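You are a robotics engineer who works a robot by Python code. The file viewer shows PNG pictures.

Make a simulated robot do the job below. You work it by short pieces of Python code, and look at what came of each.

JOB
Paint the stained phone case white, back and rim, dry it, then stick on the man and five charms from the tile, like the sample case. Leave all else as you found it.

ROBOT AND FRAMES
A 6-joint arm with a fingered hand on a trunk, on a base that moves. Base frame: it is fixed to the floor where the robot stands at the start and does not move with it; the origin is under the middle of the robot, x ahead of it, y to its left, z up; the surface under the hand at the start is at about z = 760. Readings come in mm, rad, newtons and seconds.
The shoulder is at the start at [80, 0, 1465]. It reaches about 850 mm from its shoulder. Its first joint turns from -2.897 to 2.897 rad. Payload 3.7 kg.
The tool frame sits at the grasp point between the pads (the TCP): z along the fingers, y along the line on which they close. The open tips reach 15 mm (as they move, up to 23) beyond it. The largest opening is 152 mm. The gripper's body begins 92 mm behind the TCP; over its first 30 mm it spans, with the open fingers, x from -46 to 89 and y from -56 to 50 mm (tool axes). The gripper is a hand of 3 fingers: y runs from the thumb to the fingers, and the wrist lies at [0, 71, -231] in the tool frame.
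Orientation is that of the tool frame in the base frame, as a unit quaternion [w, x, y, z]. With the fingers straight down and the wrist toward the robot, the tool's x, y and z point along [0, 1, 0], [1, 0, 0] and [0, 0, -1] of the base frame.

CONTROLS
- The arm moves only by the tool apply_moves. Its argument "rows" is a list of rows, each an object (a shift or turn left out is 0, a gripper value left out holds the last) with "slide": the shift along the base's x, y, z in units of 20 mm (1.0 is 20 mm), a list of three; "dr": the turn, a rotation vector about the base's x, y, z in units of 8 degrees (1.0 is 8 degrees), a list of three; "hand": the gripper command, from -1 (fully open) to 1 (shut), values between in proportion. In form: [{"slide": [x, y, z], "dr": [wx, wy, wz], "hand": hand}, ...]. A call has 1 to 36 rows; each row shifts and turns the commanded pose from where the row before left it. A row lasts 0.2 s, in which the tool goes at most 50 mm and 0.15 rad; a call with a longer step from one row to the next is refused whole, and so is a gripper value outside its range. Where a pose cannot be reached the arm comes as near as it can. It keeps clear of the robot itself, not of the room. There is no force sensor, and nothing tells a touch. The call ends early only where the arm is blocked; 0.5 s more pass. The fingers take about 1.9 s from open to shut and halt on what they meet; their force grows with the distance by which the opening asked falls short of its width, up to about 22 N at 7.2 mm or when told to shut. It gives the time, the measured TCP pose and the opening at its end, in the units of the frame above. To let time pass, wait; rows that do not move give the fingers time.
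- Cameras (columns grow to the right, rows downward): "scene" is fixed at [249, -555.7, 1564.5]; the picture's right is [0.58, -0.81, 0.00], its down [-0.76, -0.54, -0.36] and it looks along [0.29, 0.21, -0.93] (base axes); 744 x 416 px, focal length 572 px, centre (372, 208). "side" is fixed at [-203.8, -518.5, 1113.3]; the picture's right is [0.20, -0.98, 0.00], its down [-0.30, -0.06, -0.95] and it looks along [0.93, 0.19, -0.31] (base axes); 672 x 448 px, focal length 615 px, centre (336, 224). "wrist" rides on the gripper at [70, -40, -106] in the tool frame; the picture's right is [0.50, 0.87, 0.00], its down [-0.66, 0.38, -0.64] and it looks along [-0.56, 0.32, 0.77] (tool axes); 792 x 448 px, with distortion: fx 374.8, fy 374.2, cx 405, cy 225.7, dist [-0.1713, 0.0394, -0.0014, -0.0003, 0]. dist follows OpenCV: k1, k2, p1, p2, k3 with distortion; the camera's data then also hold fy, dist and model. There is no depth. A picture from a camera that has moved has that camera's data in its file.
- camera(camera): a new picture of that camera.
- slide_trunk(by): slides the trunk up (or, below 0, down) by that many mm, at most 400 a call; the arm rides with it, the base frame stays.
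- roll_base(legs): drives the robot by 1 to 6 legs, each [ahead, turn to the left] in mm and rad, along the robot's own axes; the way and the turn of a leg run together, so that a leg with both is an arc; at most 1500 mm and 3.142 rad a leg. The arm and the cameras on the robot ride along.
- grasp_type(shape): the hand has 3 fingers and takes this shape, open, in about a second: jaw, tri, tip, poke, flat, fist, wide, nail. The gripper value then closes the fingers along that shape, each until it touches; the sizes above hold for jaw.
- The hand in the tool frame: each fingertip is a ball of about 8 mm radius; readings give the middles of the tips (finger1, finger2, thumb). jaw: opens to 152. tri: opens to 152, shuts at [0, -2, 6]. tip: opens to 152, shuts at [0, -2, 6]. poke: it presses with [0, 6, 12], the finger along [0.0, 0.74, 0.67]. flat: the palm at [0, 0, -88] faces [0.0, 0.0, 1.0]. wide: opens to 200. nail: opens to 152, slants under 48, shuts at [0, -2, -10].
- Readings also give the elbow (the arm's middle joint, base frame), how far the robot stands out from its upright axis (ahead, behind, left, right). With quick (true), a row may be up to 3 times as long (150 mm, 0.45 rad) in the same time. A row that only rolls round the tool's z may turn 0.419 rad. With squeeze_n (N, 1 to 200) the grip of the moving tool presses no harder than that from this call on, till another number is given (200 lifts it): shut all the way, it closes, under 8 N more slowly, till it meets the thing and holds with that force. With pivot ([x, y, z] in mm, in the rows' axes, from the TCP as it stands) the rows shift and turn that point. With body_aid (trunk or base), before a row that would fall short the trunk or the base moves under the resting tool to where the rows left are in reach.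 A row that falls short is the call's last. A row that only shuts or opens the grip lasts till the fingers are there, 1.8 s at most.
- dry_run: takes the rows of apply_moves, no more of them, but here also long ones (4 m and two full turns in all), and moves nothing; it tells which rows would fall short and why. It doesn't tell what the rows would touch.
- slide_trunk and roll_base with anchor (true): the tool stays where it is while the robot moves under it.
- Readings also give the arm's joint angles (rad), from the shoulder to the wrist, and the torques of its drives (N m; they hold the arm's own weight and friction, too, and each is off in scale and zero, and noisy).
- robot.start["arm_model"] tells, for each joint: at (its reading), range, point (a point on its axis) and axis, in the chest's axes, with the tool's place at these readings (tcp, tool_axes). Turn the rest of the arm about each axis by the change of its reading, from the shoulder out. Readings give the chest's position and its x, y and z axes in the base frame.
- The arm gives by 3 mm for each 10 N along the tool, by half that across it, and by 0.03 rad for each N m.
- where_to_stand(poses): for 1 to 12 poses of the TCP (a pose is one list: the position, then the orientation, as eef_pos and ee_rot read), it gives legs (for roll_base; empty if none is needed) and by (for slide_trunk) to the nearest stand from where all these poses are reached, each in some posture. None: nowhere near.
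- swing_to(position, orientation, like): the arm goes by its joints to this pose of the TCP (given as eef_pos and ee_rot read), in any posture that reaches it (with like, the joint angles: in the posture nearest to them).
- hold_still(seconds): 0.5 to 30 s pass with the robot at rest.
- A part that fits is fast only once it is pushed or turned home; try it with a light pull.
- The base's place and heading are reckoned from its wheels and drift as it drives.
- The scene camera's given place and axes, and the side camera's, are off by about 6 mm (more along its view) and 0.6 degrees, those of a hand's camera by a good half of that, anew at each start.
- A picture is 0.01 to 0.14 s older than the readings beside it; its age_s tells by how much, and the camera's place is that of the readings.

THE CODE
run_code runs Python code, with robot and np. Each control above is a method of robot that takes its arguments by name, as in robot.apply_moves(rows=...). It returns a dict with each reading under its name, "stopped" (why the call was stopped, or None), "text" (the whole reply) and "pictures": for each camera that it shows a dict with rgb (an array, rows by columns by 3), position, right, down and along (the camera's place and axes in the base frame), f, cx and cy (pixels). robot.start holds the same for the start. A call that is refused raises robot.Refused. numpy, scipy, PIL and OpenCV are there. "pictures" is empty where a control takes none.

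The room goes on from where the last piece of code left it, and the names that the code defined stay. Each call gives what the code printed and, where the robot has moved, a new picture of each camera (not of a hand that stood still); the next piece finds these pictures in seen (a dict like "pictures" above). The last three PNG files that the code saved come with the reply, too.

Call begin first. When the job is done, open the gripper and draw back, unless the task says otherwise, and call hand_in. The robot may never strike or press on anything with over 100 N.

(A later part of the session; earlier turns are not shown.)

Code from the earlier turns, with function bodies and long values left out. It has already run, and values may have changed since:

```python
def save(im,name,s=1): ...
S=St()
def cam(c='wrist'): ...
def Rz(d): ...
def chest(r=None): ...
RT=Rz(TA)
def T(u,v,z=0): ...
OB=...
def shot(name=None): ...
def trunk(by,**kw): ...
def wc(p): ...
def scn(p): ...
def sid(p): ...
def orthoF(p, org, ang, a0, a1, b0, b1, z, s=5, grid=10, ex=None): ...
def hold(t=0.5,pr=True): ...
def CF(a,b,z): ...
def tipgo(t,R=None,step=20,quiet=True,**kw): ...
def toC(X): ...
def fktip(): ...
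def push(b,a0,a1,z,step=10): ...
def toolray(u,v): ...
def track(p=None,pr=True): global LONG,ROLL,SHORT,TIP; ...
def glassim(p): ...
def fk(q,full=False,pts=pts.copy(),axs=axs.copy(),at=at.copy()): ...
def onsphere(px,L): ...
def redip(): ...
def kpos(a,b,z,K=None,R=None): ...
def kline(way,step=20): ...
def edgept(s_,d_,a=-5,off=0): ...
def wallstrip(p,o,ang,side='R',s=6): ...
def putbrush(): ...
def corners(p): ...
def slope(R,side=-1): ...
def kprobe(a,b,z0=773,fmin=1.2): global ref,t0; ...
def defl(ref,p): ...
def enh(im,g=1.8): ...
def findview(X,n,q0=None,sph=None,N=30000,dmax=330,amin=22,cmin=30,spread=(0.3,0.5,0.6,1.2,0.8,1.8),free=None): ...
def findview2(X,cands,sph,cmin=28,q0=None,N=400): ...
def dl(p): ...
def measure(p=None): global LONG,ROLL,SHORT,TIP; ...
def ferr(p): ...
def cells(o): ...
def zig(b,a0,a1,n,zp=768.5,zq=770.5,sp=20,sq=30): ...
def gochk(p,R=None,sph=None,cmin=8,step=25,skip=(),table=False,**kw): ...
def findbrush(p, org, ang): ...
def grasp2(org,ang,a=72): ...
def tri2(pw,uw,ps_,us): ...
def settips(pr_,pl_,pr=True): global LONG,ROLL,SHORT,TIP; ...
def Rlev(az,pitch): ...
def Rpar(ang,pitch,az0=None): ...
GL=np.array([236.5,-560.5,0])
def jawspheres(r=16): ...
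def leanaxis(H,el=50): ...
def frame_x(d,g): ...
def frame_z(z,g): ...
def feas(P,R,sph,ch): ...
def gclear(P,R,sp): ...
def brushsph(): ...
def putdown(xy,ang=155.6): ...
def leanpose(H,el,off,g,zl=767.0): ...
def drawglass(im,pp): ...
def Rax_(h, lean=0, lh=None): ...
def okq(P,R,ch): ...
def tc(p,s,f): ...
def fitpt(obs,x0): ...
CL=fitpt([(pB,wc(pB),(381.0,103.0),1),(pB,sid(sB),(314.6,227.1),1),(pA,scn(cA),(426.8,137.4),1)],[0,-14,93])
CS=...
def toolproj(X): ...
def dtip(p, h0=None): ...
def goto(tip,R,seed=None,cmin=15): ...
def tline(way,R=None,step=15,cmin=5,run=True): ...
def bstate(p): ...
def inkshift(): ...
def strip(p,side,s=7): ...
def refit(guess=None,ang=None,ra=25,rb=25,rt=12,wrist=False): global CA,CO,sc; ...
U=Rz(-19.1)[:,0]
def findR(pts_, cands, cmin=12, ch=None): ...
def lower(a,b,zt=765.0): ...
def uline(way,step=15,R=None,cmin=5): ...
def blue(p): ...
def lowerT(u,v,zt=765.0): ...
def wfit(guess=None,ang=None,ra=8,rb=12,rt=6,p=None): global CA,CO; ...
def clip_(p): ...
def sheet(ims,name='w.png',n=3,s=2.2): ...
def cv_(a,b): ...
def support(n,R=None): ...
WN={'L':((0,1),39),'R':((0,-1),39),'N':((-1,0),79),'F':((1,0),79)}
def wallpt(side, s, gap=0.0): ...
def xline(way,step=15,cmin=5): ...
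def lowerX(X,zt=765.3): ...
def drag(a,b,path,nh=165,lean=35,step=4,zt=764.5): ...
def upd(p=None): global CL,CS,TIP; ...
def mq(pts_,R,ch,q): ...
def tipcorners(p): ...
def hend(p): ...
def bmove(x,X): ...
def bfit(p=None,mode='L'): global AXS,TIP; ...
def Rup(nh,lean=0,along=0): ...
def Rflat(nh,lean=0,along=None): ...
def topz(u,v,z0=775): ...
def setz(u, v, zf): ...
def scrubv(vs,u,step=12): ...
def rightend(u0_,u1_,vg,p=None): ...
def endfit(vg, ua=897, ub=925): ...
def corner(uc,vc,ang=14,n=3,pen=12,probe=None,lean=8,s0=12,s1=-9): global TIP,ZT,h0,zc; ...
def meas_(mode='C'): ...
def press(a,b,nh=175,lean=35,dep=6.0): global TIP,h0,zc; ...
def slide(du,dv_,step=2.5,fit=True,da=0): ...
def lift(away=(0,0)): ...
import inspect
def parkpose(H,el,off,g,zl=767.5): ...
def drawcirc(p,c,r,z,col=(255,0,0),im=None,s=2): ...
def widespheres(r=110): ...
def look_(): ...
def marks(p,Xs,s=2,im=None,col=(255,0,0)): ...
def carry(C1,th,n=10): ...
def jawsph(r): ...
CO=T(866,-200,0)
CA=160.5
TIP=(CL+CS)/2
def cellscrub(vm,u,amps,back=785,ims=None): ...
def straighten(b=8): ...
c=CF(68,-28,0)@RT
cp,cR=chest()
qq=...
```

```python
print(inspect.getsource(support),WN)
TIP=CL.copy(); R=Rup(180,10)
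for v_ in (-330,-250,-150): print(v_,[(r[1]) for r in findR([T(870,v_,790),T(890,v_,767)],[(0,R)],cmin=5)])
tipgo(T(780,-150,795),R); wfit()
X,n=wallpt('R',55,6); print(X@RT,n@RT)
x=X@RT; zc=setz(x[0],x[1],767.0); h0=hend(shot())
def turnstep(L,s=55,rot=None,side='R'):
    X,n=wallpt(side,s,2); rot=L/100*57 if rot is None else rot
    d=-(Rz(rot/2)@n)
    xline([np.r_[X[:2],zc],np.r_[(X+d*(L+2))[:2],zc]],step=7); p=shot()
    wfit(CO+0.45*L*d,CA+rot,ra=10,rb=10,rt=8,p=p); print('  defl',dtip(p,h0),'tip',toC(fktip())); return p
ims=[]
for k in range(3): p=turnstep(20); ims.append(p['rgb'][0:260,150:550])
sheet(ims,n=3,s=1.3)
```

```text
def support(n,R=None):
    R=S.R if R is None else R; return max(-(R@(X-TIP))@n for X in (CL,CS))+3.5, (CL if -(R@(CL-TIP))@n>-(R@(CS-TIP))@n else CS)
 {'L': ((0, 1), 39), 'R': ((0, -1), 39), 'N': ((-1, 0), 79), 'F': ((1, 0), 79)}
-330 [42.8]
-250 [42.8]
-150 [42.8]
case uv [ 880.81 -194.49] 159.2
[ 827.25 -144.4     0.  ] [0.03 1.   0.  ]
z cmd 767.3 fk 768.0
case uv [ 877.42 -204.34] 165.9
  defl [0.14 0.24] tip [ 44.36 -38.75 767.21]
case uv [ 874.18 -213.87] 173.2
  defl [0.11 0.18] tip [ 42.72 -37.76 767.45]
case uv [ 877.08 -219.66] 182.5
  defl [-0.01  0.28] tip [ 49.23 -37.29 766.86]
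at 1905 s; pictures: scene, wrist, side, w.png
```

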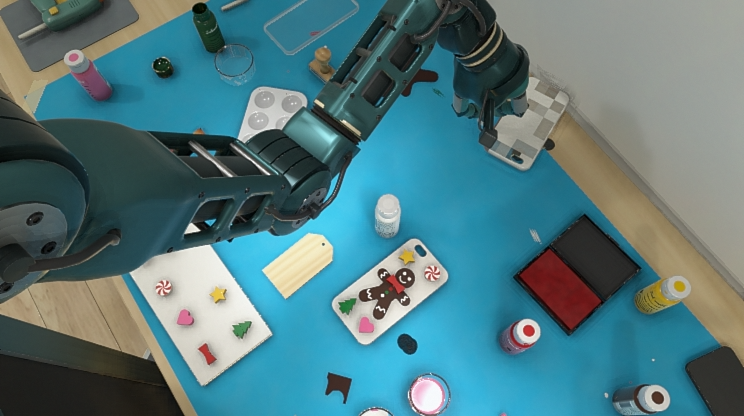

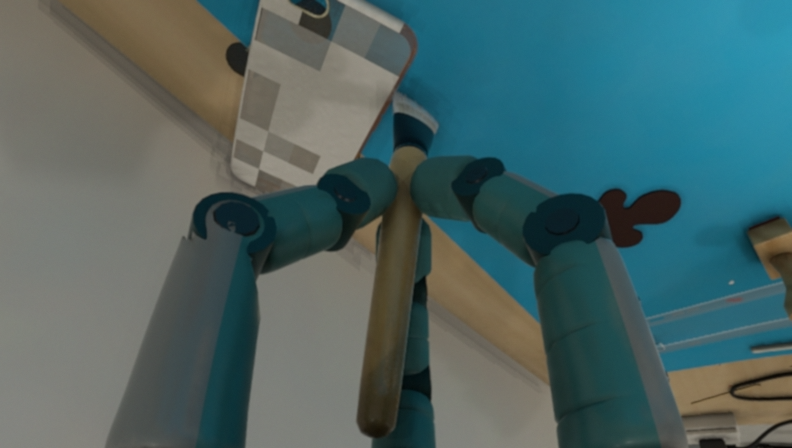

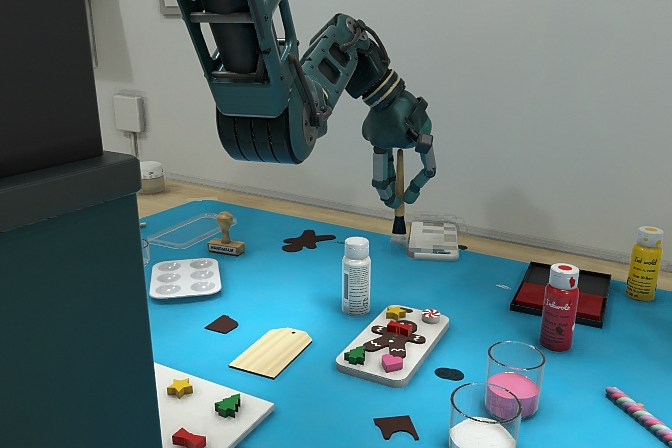

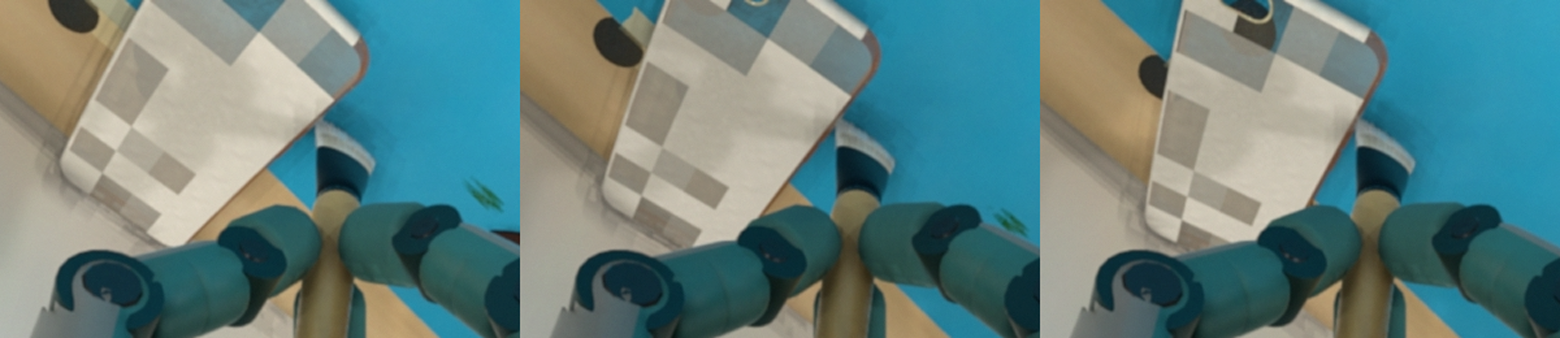

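```python
ims=[]
for k in range(8):
    if CA>238: break
    p=turnstep(20,s=58,rot=9); ims.append(p['rgb'][0:260,150:550])
    if np.linalg.norm(dtip(p,h0))>2.5: break
sheet(ims,n=3,s=1.3)
```

```text
case uv [ 875.26 -229.63] 190.8
  defl [0.01 0.32] tip [ 45.46 -38.24 767.11]
case uv [ 877.91 -238.88] 199.9
  defl [0.39 0.07] tip [ 48.16 -40.15 766.83]
case uv [ 882.74 -247.73] 209.8
  defl [0.37 0.02] tip [ 46.71 -39.97 767.98]
case uv [ 889.11 -250.75] 220.1
  defl [ 0.33 -0.04] tip [ 50.81 -39.02 766.8 ]
case uv [ 898.18 -256.25] 229.3
  defl [ 0.46 -0.12] tip [ 49.16 -40.17 768.16]
case uv [ 908.37 -256.39] 238.5
  defl [ 0.43 -0.18] tip [ 53.21 -40.58 767.43]
at 1915 s; pictures: scene, wrist, side, w.png
```

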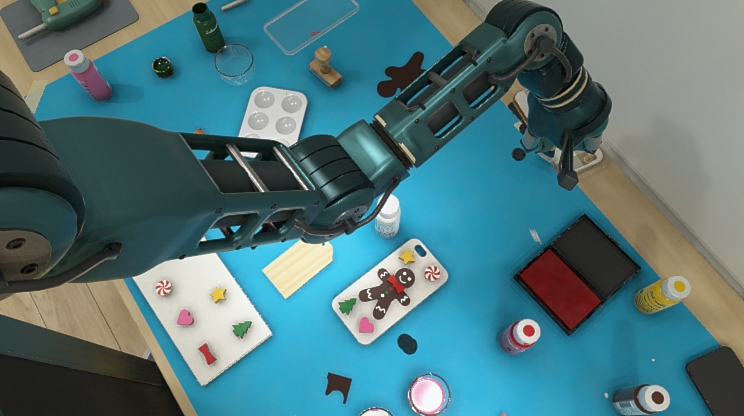

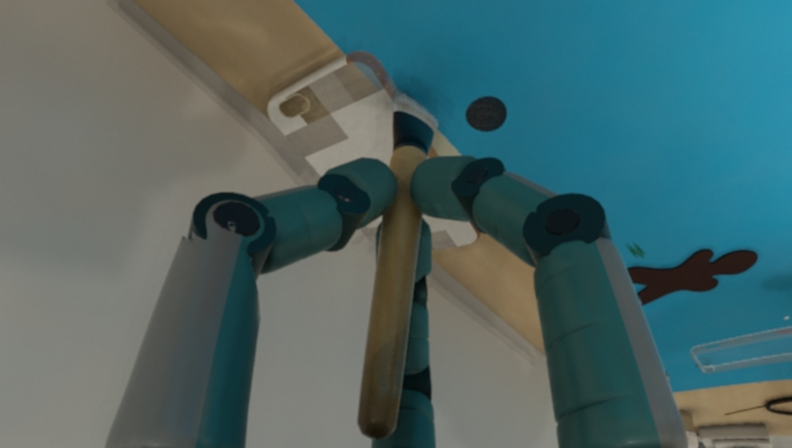

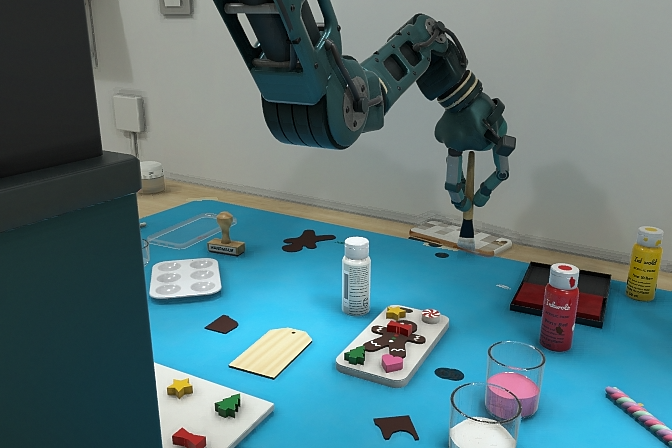

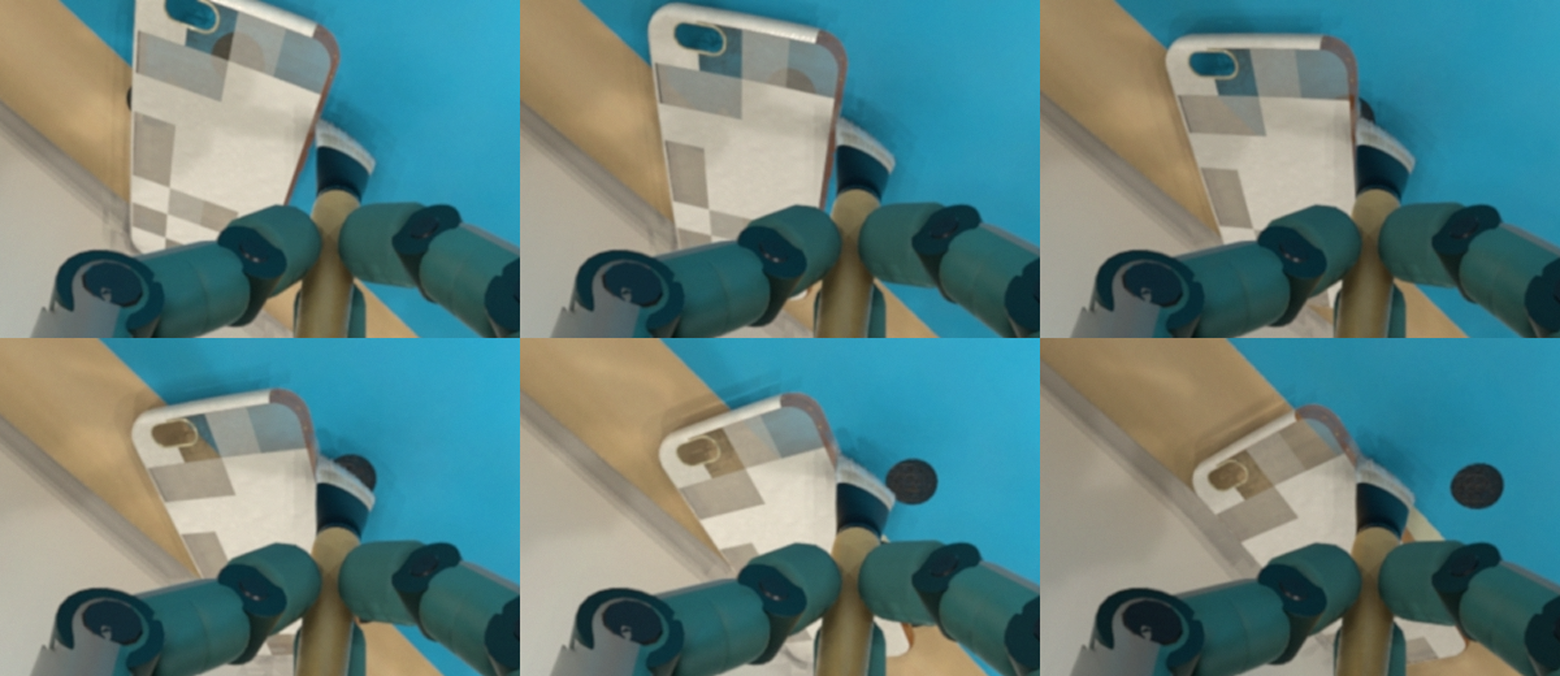

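```python
uline([(848,-300,zc)],step=8); ims=[]
for u in (862,868,873,877,880,883,886,889):
    uline([(u,-298,zc)],step=5); p=shot(); d=dtip(p,h0); print(u,d,(fktip()@RT)); ims.append(clip_(p))
    if np.linalg.norm(d)>3.5: break
sheet(ims); uline([(860,-298,zc)],step=8); uline([(830,-270,zc+15)],step=15); wfit(T(920,-255,0),250.5)
```

```text
862 [ 0.53 -0.31] [ 863.5  -297.48  767.45]
868 [ 0.52 -0.33] [ 867.84 -298.21  767.28]
873 [ 0.52 -0.33] [ 874.7  -297.67  767.26]
877 [ 0.54 -0.29] [ 877.87 -298.01  767.07]
880 [1.78 0.63] [ 880.47 -298.23  766.82]
883 [2.98 2.08] [ 882.91 -299.14  766.84]
case uv [ 925.32 -259.63] 250.1
at 1921 s; pictures: scene, wrist, side, w.png
```

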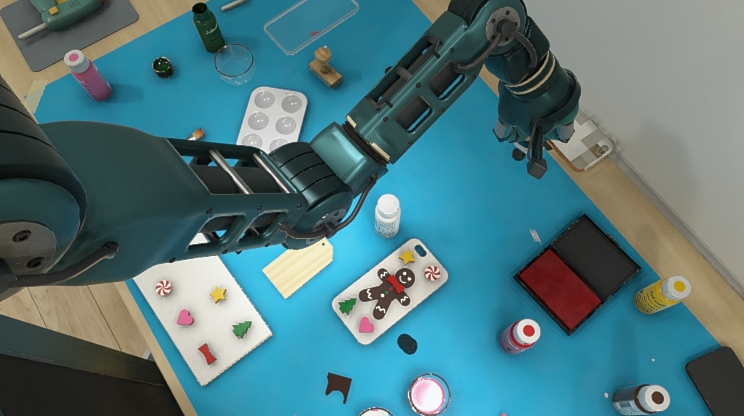

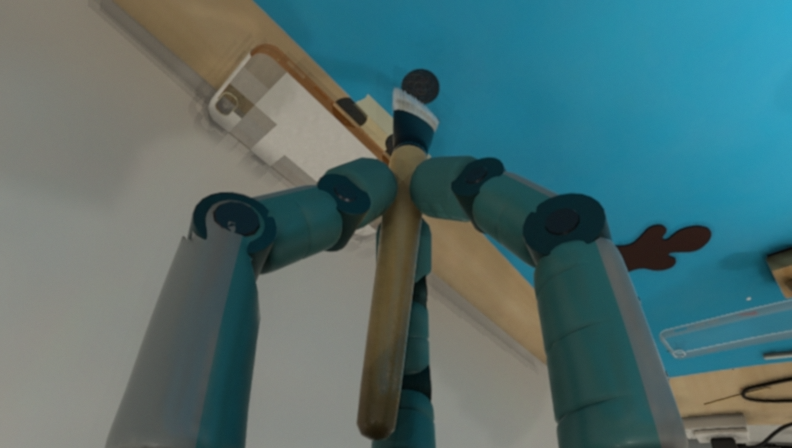

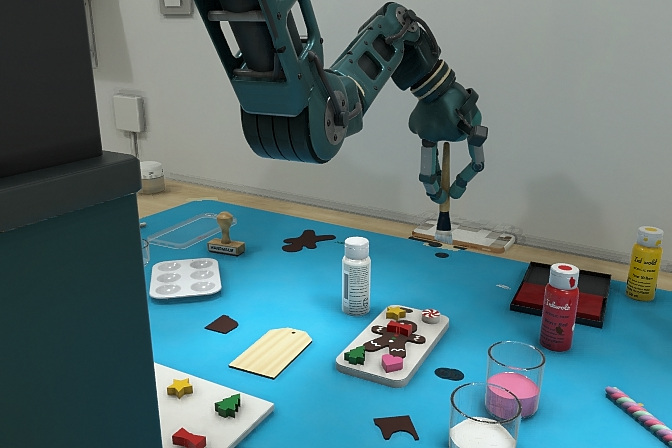

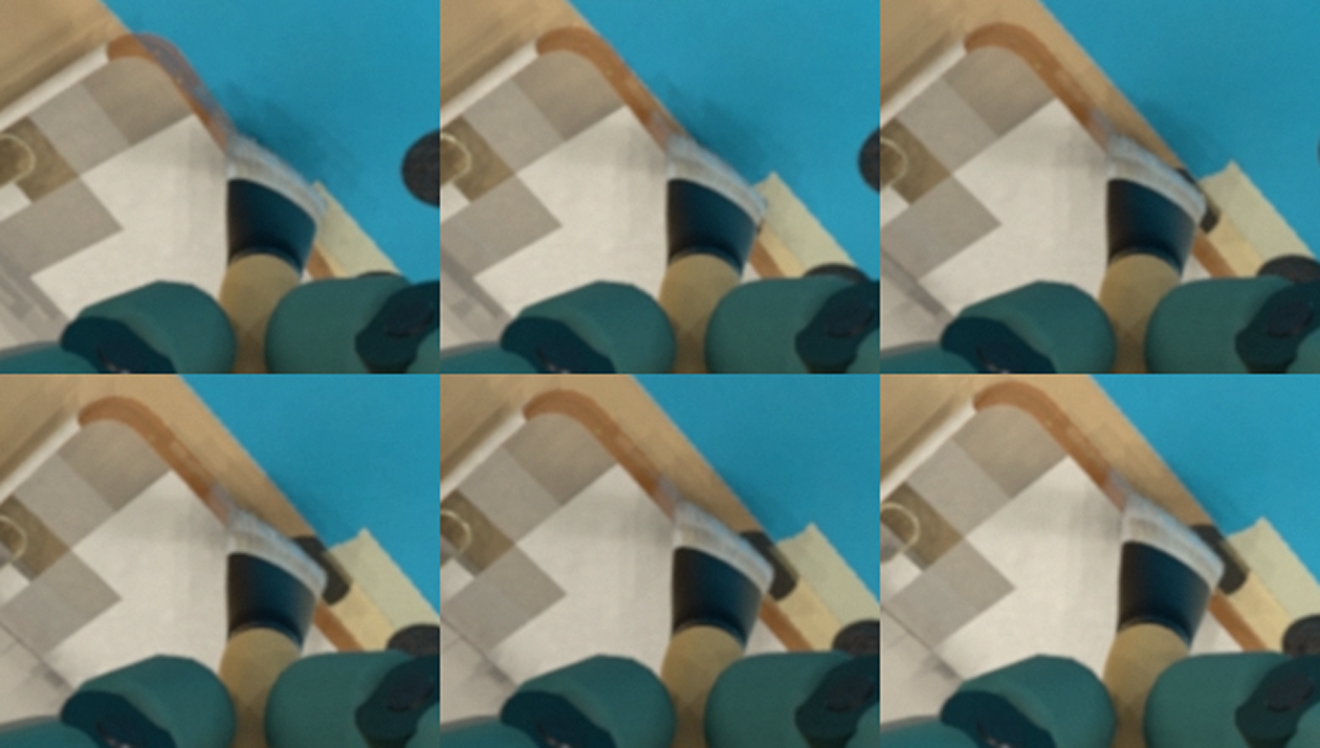

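```python
ZT=topz(891,-260); zc=setz(866,-260,ZT-2.5); h0=hend(shot())
uline([(885,-260,zc)],step=6)
ims=scrubv([-320,-260,-205,-260,-322],885,step=12); 
uline([(866,-322,zc)],step=8); uline([(825,-235,zc+12)],step=20); p=shot(); ims.append(clip_(p)); sheet(ims)
CO=T(920,-259.6,0); CA=250.5
save(enh(np.vstack([strip(wc(p),'R'),strip(sid(cam('side')),'R')]),1.3),'o.png',1.4)
```

```text
top: cmd 769.0 fk 770.3 F 1.2
z cmd 768.5 fk 768.5
-320 [2.61 4.8 ] 768.9
-260 [2.89 2.53] 768.0
-205 [2.57 2.29] 768.6
-260 [2.08 3.27] 767.6
-322 [2.67 5.5 ] 768.0
at 1946 s; pictures: scene, wrist, side, w.png, o.png
```

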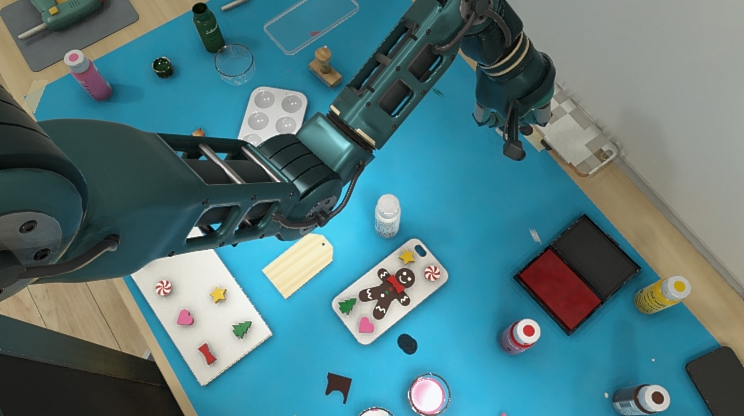

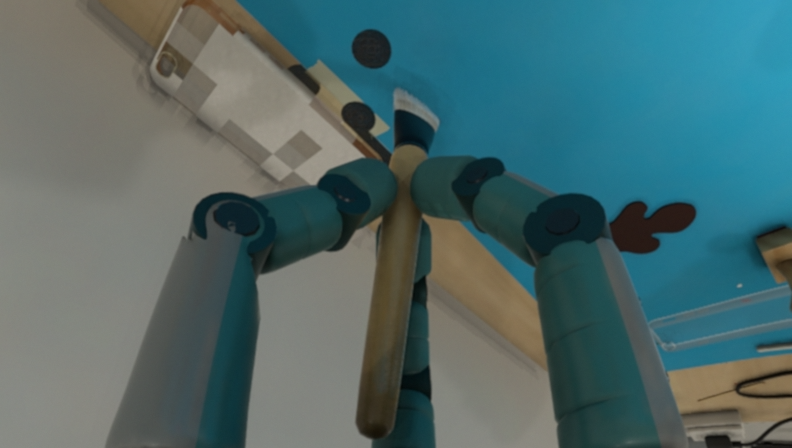

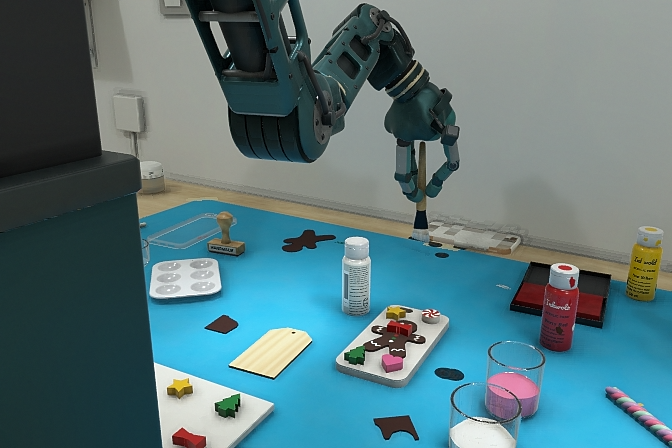

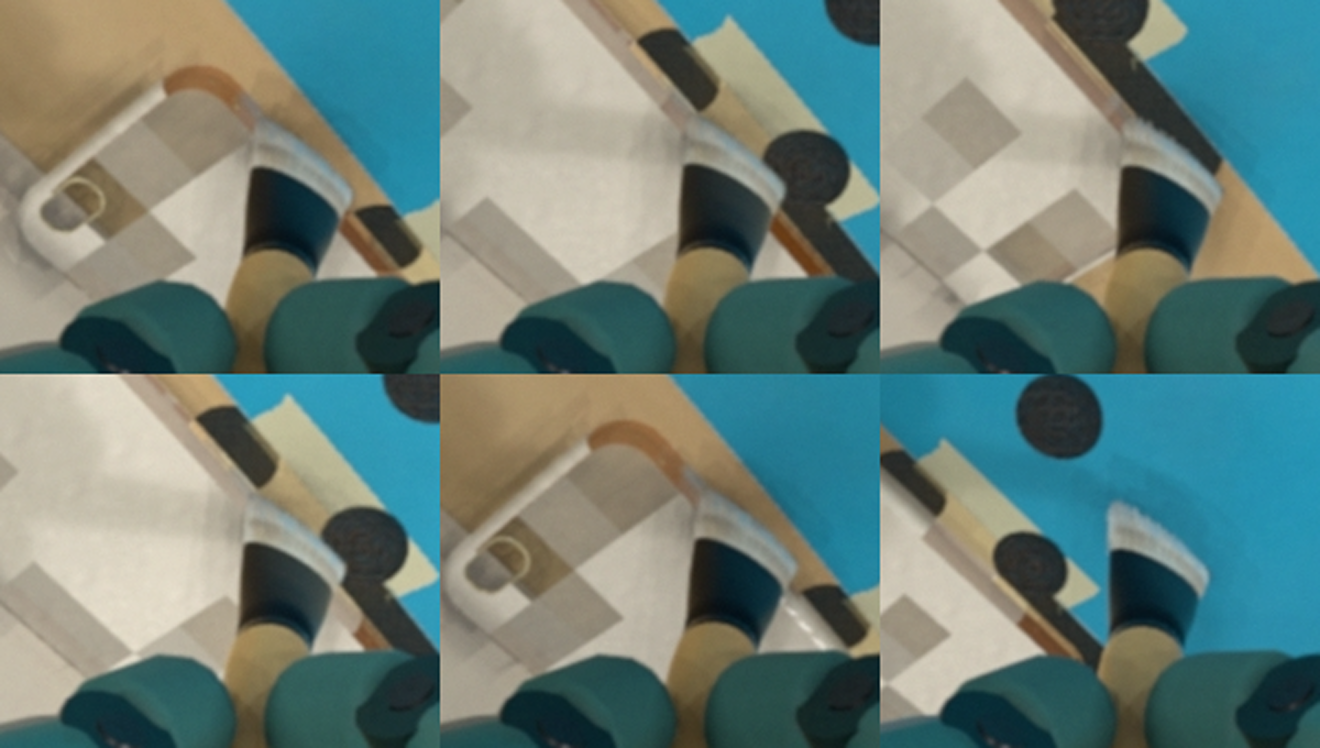

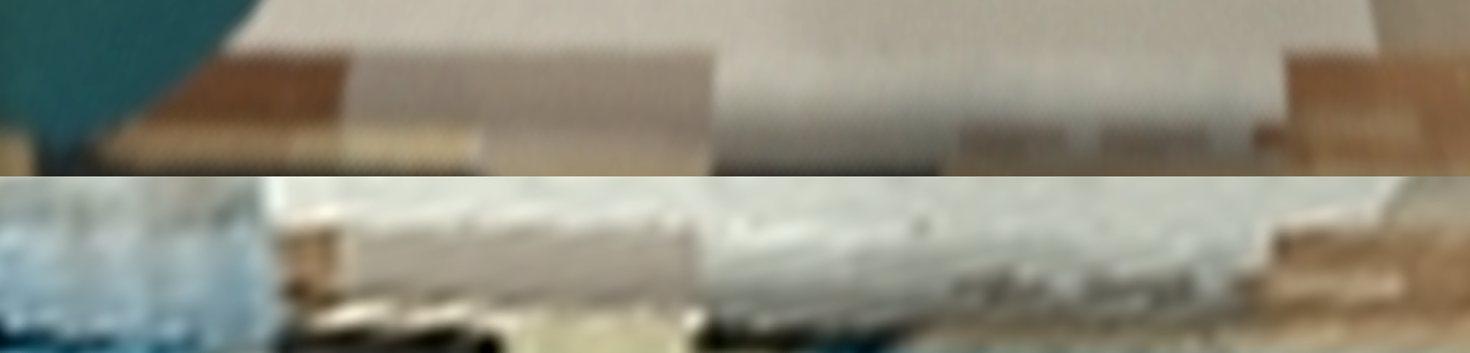

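```python
CO=T(920,-267,0)
uline([(866,-262,zc+3),(866,-262,zc),(885,-262,zc)],step=10)
ims=scrubv([-203,-250,-201,-235,-200,-332],885,step=12)
uline([(866,-332,zc)],step=8); uline([(822,-222,zc+14)],step=20); p=shot(); ims.append(clip_(p)); sheet(ims,n=4,s=1.9)
save(enh(np.vstack([strip(wc(p),'R'),strip(sid(cam('side')),'R')]),1.3),'o.png',1.4)
```

```text
-203 [2.43 2.04] 768.6
-250 [2.11 4.24] 767.1
-201 [2.05 2.3 ] 766.8
-235 [1.71 3.85] 767.1
-200 [0.93 2.2 ] 768.5
-332 [1.25 3.37] 768.5
at 1960 s; pictures: scene, wrist, side, w.png, o.png
```

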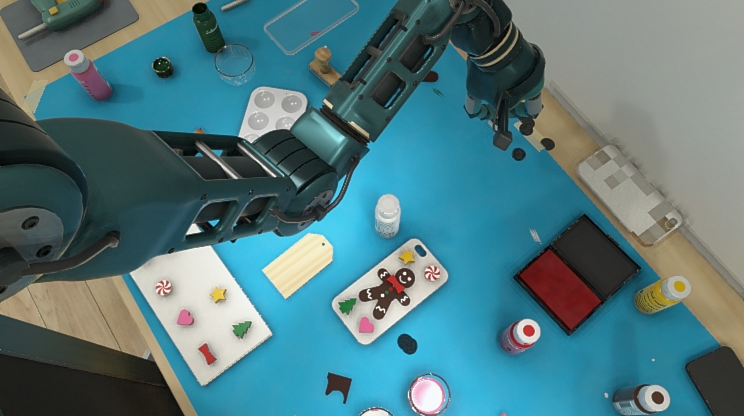

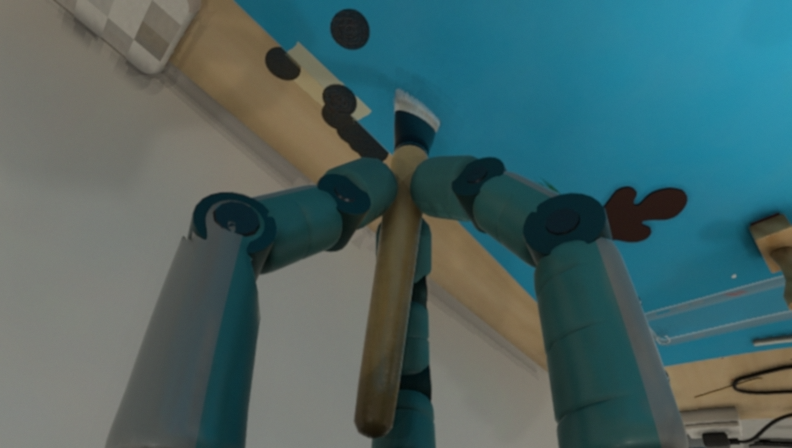

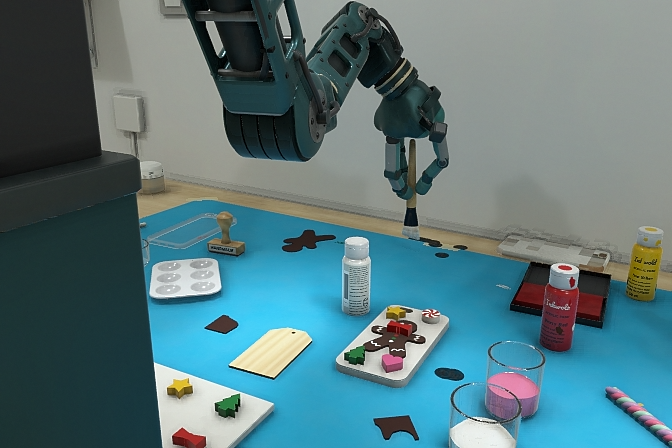

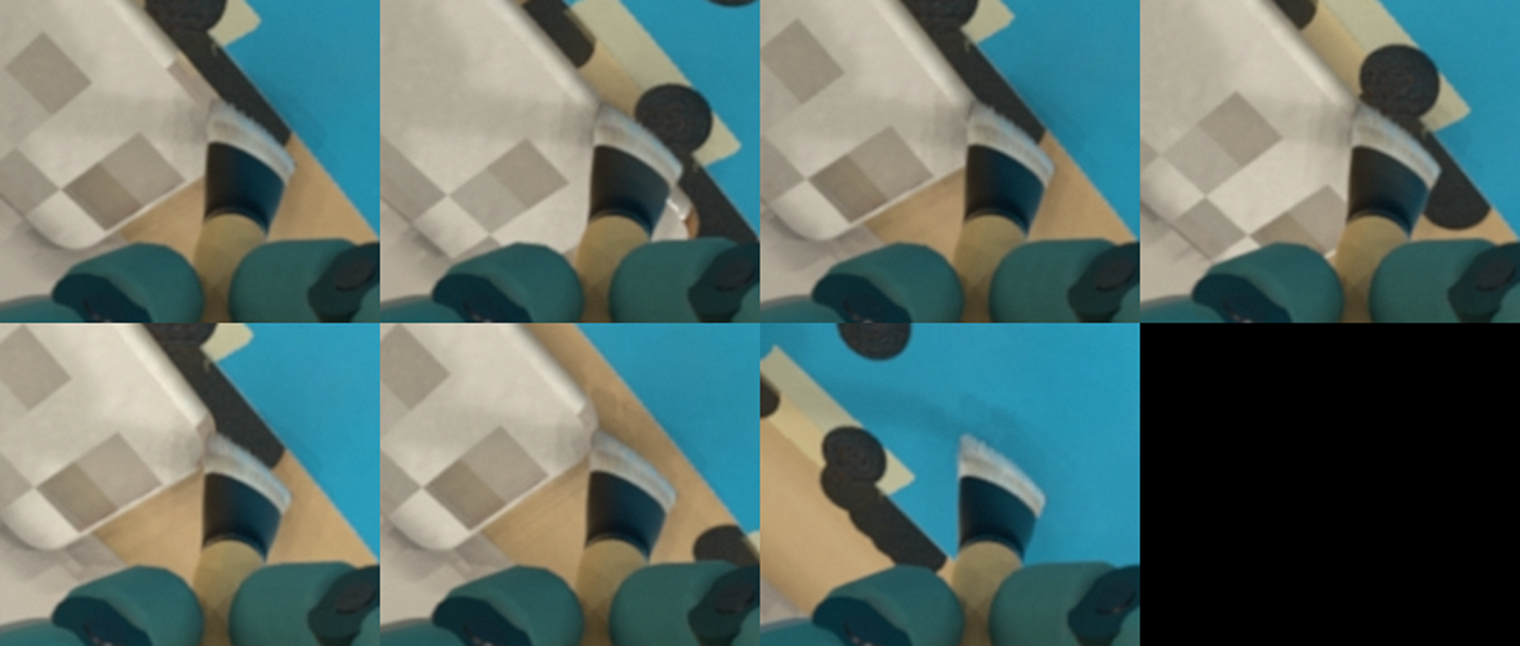

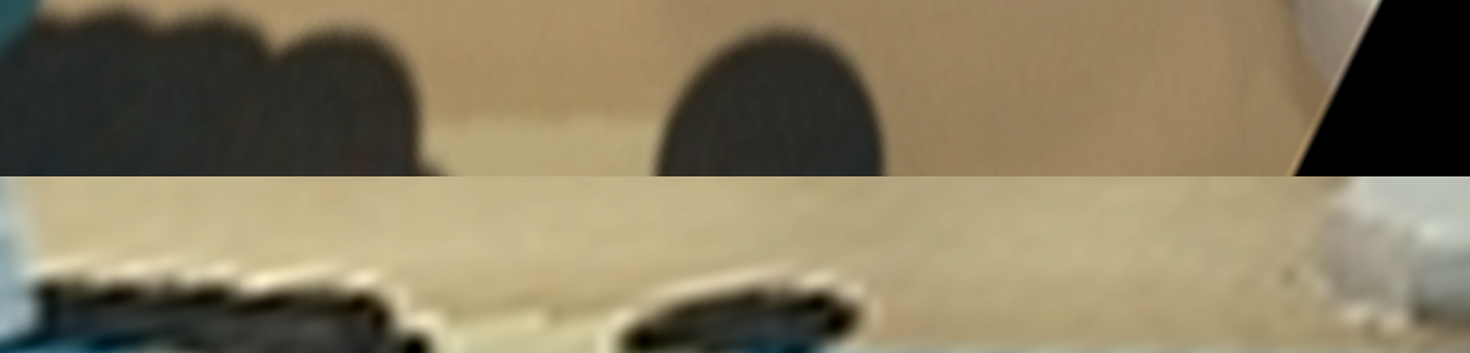

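```python
sc=scn(cam('scene'))
save(orthoF(sc,T(0,-400,0),-19.1,780,975,-160,120,769.5,4),'o.png')
print(rightend(890,940,-482,sc))
uline([(765,-190,802)],step=25); bfit(mode='C')
```

```text
-485.0
brush tilt,roll,slide [-2.48  5.42  9.23  1.42 -0.24 -0.54] res 0.8 CL [ 7.21 -8.99 93.46] CS [ 6.55 18.74 84.95]
at 1961 s; pictures: scene, wrist, side, o.png
```

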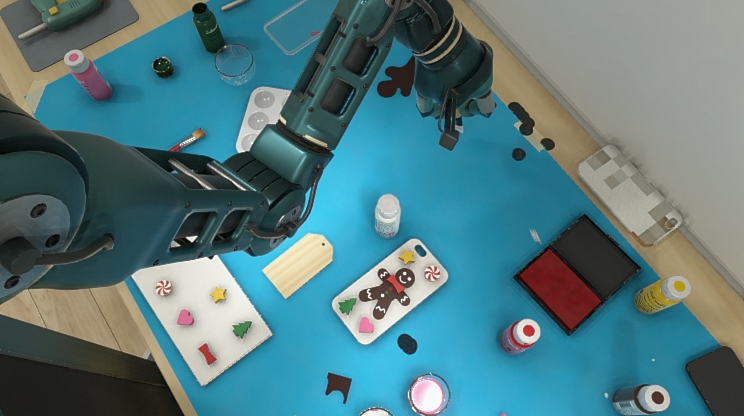

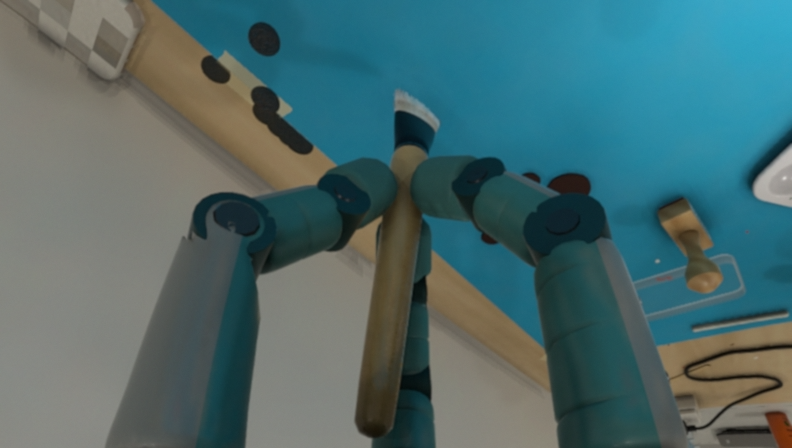

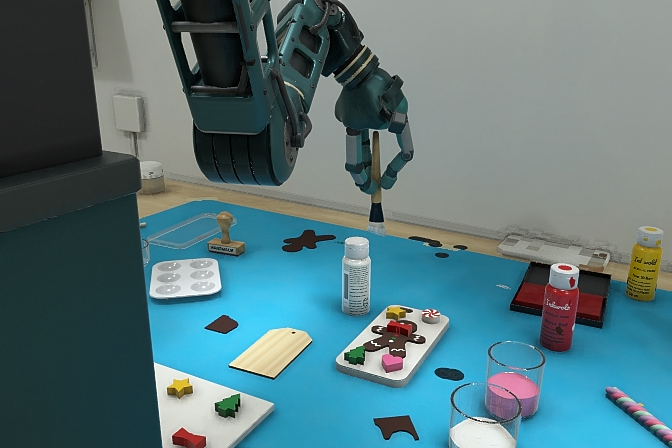

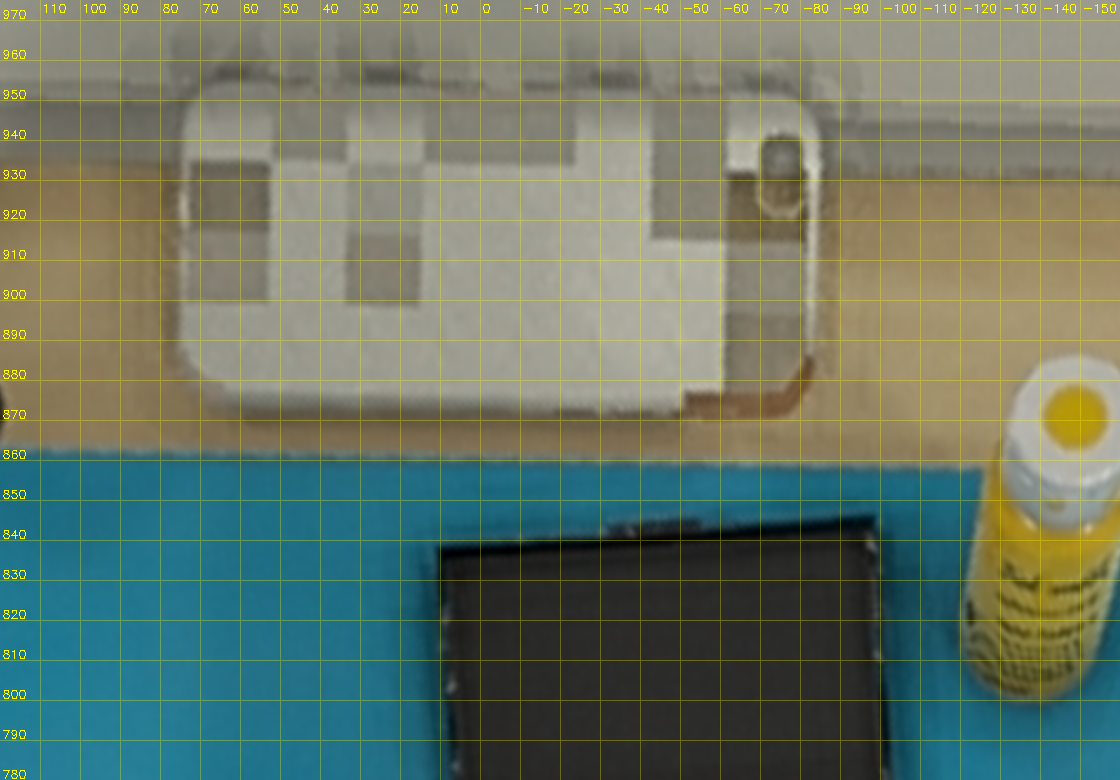

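```python
CO=T(917,-405,0); CA=250.0
press(-52,-8,nh=175,lean=35,dep=6)
ims=[]
for k in range(4):
    p=slide(0.6,45,step=3.5,fit=False); ims.append(p['rgb'][0:260,150:550])
    sc=scn(cam('scene')); 
sheet(ims,n=2,s=1.6); lift()
uline([(765,-150,812)],step=25); sc=scn(cam('scene')); save(orthoF(sc,T(0,-260,0),-19.1,830,975,-160,140,769.5,4),'o.png')
```

```text
press [-21.93  11.03]
   tip on case [-90.09  -6.17] defl [-5.43 -8.12]
   tip on case [-153.76    5.91] defl [-24.29   5.45]
   tip on case [-181.72   -6.93] defl [-4.49 -7.42]
   tip on case [-227.21   -6.45] defl [-5.   -7.38]
at 1982 s; pictures: scene, wrist, side, w.png, o.png
```

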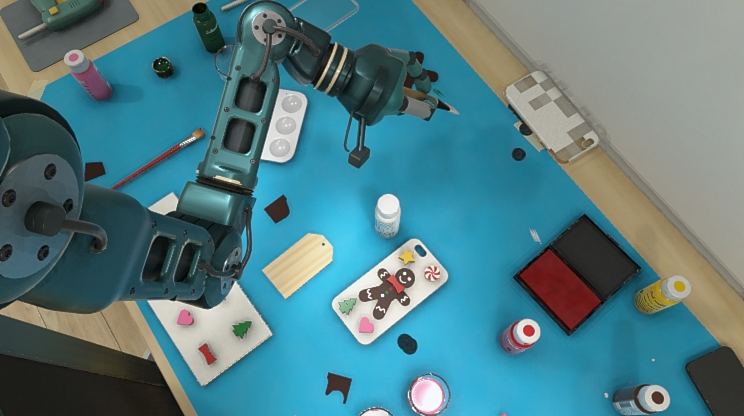

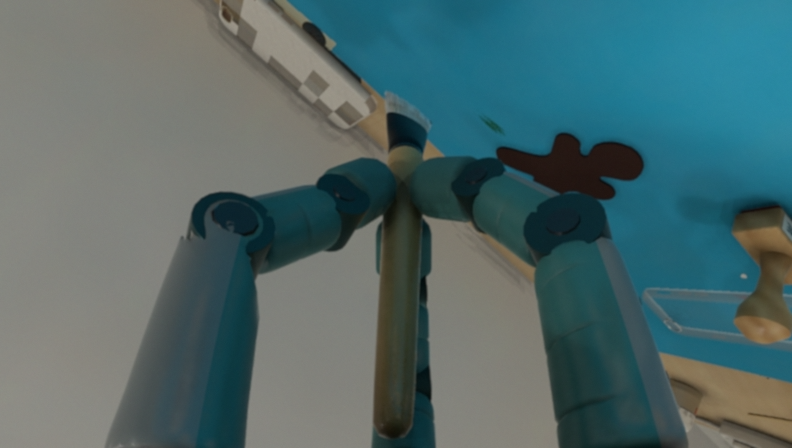

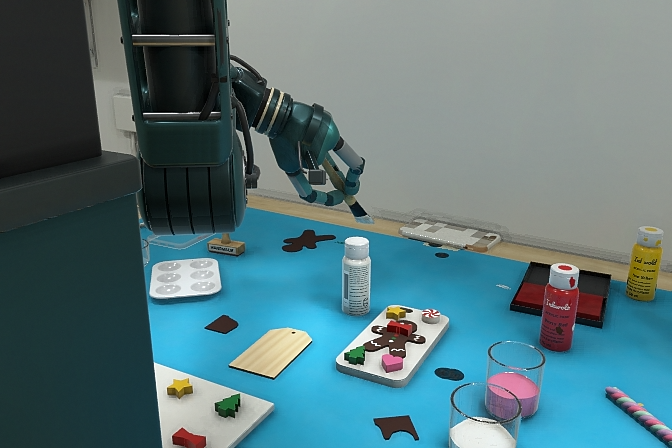

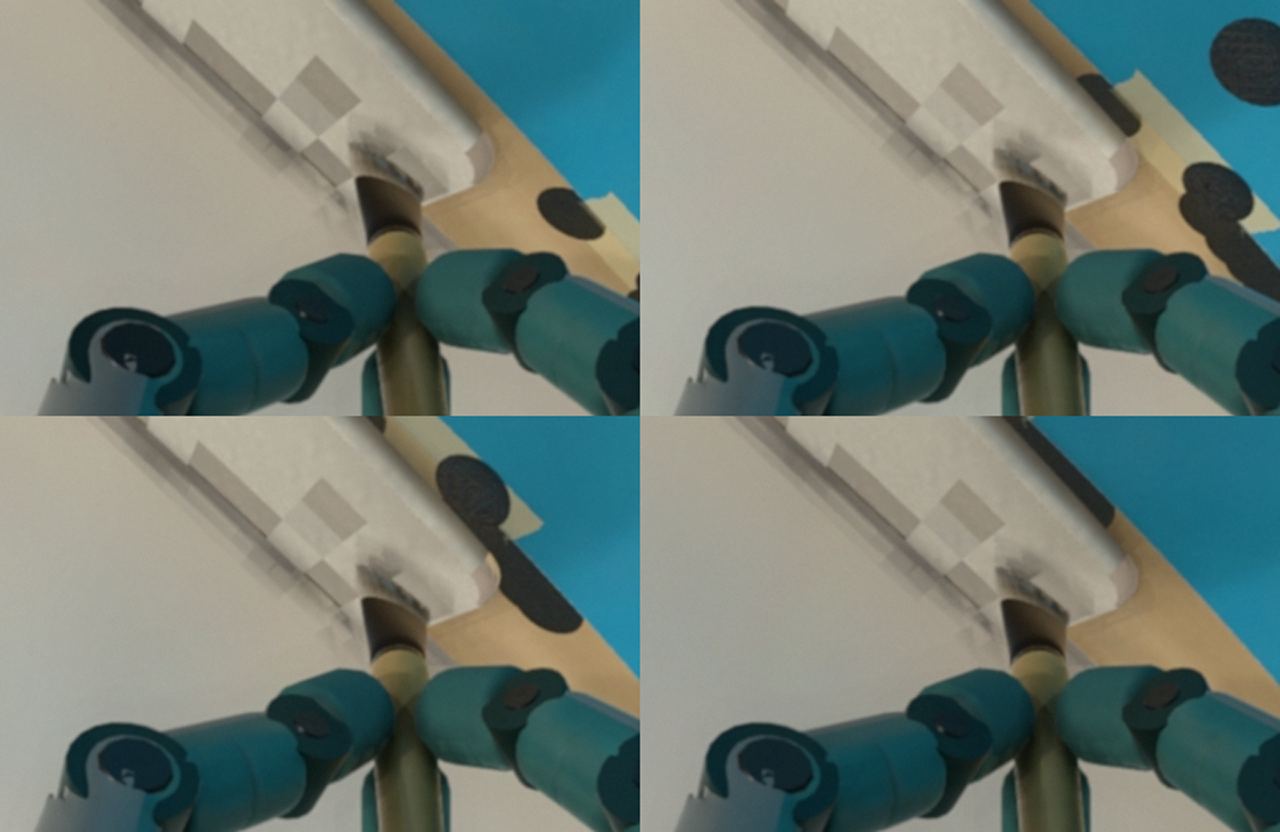

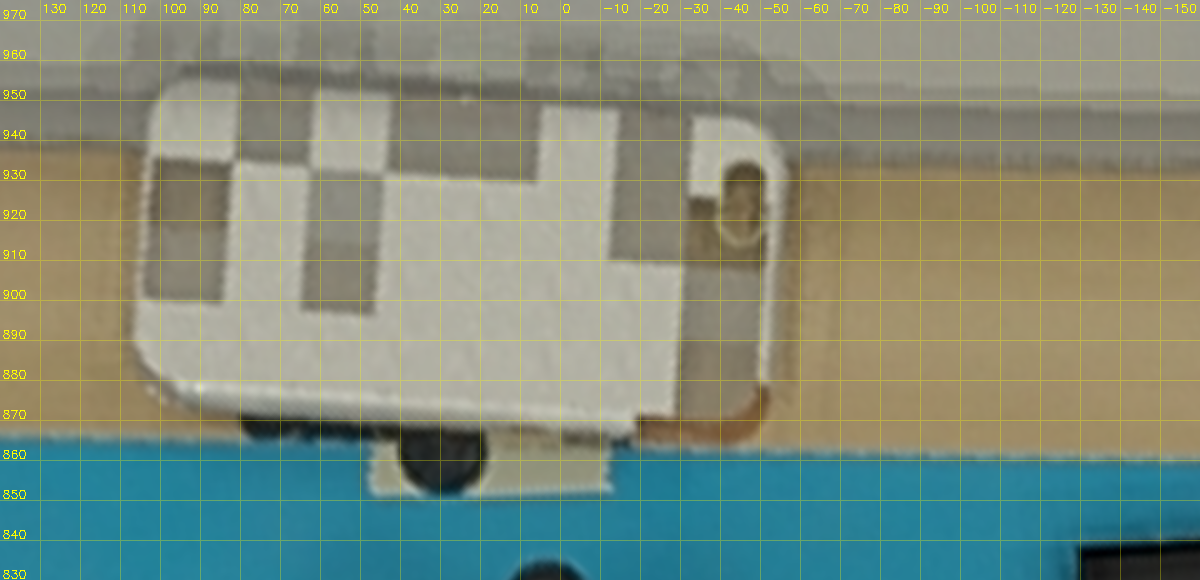

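```python
def dip():
    global TIP
    TIP=(CL+CS)/2; X=S.p+S.R@TIP
    if X[2]<840: xline([np.r_[X[:2]-20*U[:2],850]],step=20)
    trunk(1412-chest()[0][2])
    upd(); TIP=(CL+CS)/2
    goto(np.r_[GL[:2],850],Rax_(130),seed=[0.9,-0.2,2.2,-0.7,-1.7,-2.1])
    p=shot(); wg=OB.pop('whiteg')
    try:
        xline([np.r_[GL[:2],790]],step=15); dz=fktip()[2]-790
        xline([np.r_[GL[:2],774-dz]],step=6); p2=shot(); print('dip fk',fktip(),'handle',hend(p),hend(p2)); hold(1.0,False)
        xline([np.r_[GL[:2]+[4,0],774.5-dz],np.r_[GL[:2]-[4,0],774.5-dz],np.r_[GL[:2],774.5-dz]],step=4)
        xline([np.r_[GL[:2],800]],step=8); hold(1.0,False); xline([np.r_[GL[:2],850]],step=15)
    finally: OB['whiteg']=wg
    p3=shot(); sheet([clip_(p),clip_(p2),clip_(p3)])
def backtowall():
    R=Rup(180,10); ch=(chest()[0]+[0,0,1313-chest()[0][2]],chest()[1]); dz=chest()[0][2]-1313
    rs=findR([T(752,-165,802),T(800,-200,767)],[(0,R)],ch=ch)
    goto(T(752,-165,802+dz),R,seed=rs[0][2]); trunk(-dz); tipgo(T(752,-165,802),R); bfit(mode='L')
dip()
```

```text
trunk [132.8, -296.6, 1408.4] [608.8, -357.7, 1014.4] None
dip fk [ 236.96 -559.89  773.58] handle [388.8 436.5] [389.24 435.75]
at 1997 s; pictures: scene, wrist, side, w.png
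```

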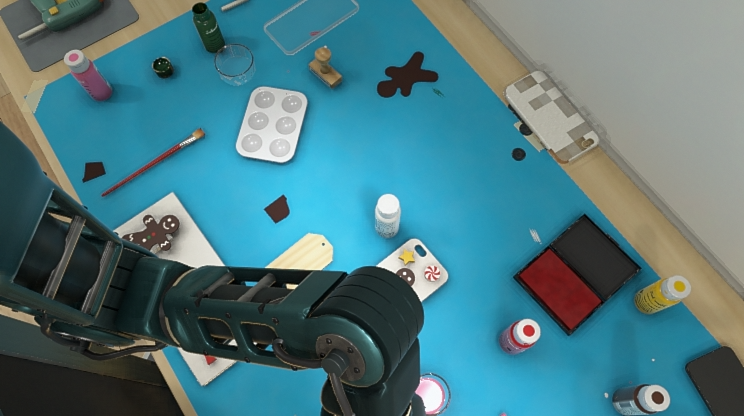

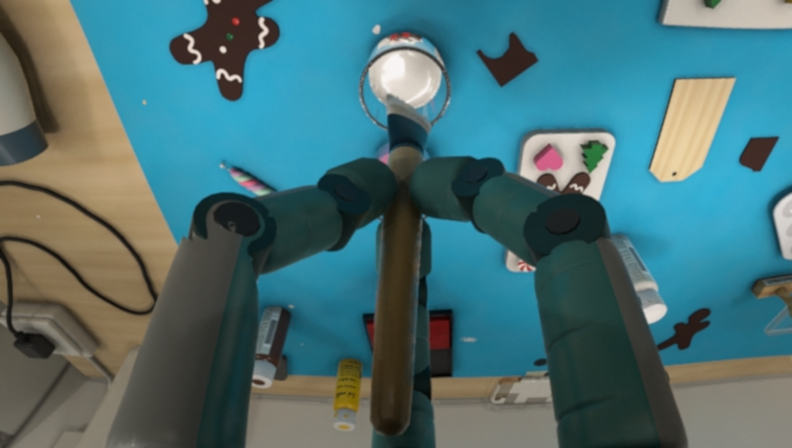

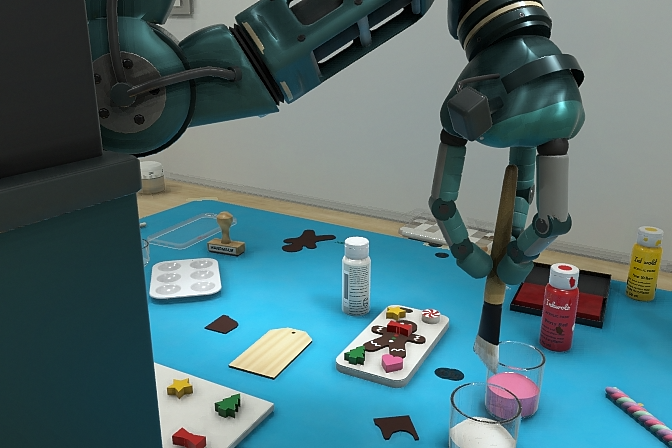

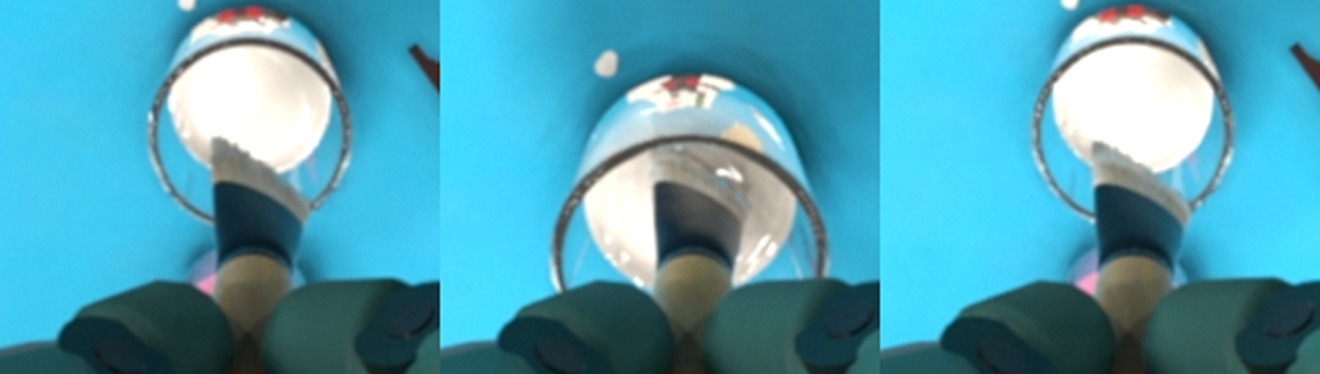

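```python
backtowall()
ZT=topz(889,-235); zc=setz(858,-250,ZT-2.6); h0=hend(shot())
for u in (872,878,882,885):
    uline([(u,-250,zc)],step=5); p=shot(); d=dtip(p,h0); print(u,d,(fktip()@RT))
    if np.linalg.norm(d)>3.5: break
uline([(866,-250,zc)],step=8); uline([(850,-285,zc+6)],step=12); vr=endfit(-314)
```

```text
trunk [131.2, -296.5, 1312.7] [633.5, -397.6, 889.5] None
brush tilt,roll,slide [-0.47  2.85  9.22  1.68 -0.47 -0.95] res 1.4 CL [  3.06 -12.48  93.61] CS [ 2.79 15.54 86.06]
top: cmd 768.4 fk 768.1 F 1.31
z cmd 767.1 fk 766.8
872 [0.39 0.06] [ 870.58 -251.2   765.66]
878 [0.41 0.1 ] [ 878.13 -250.9   766.58]
882 [1.84 0.72] [ 880.71 -251.21  766.54]
885 [3.3  2.33] [ 884.27 -251.02  767.3 ]
right end -316.5
at 2025 s; pictures: scene, wrist, side, o.png
```

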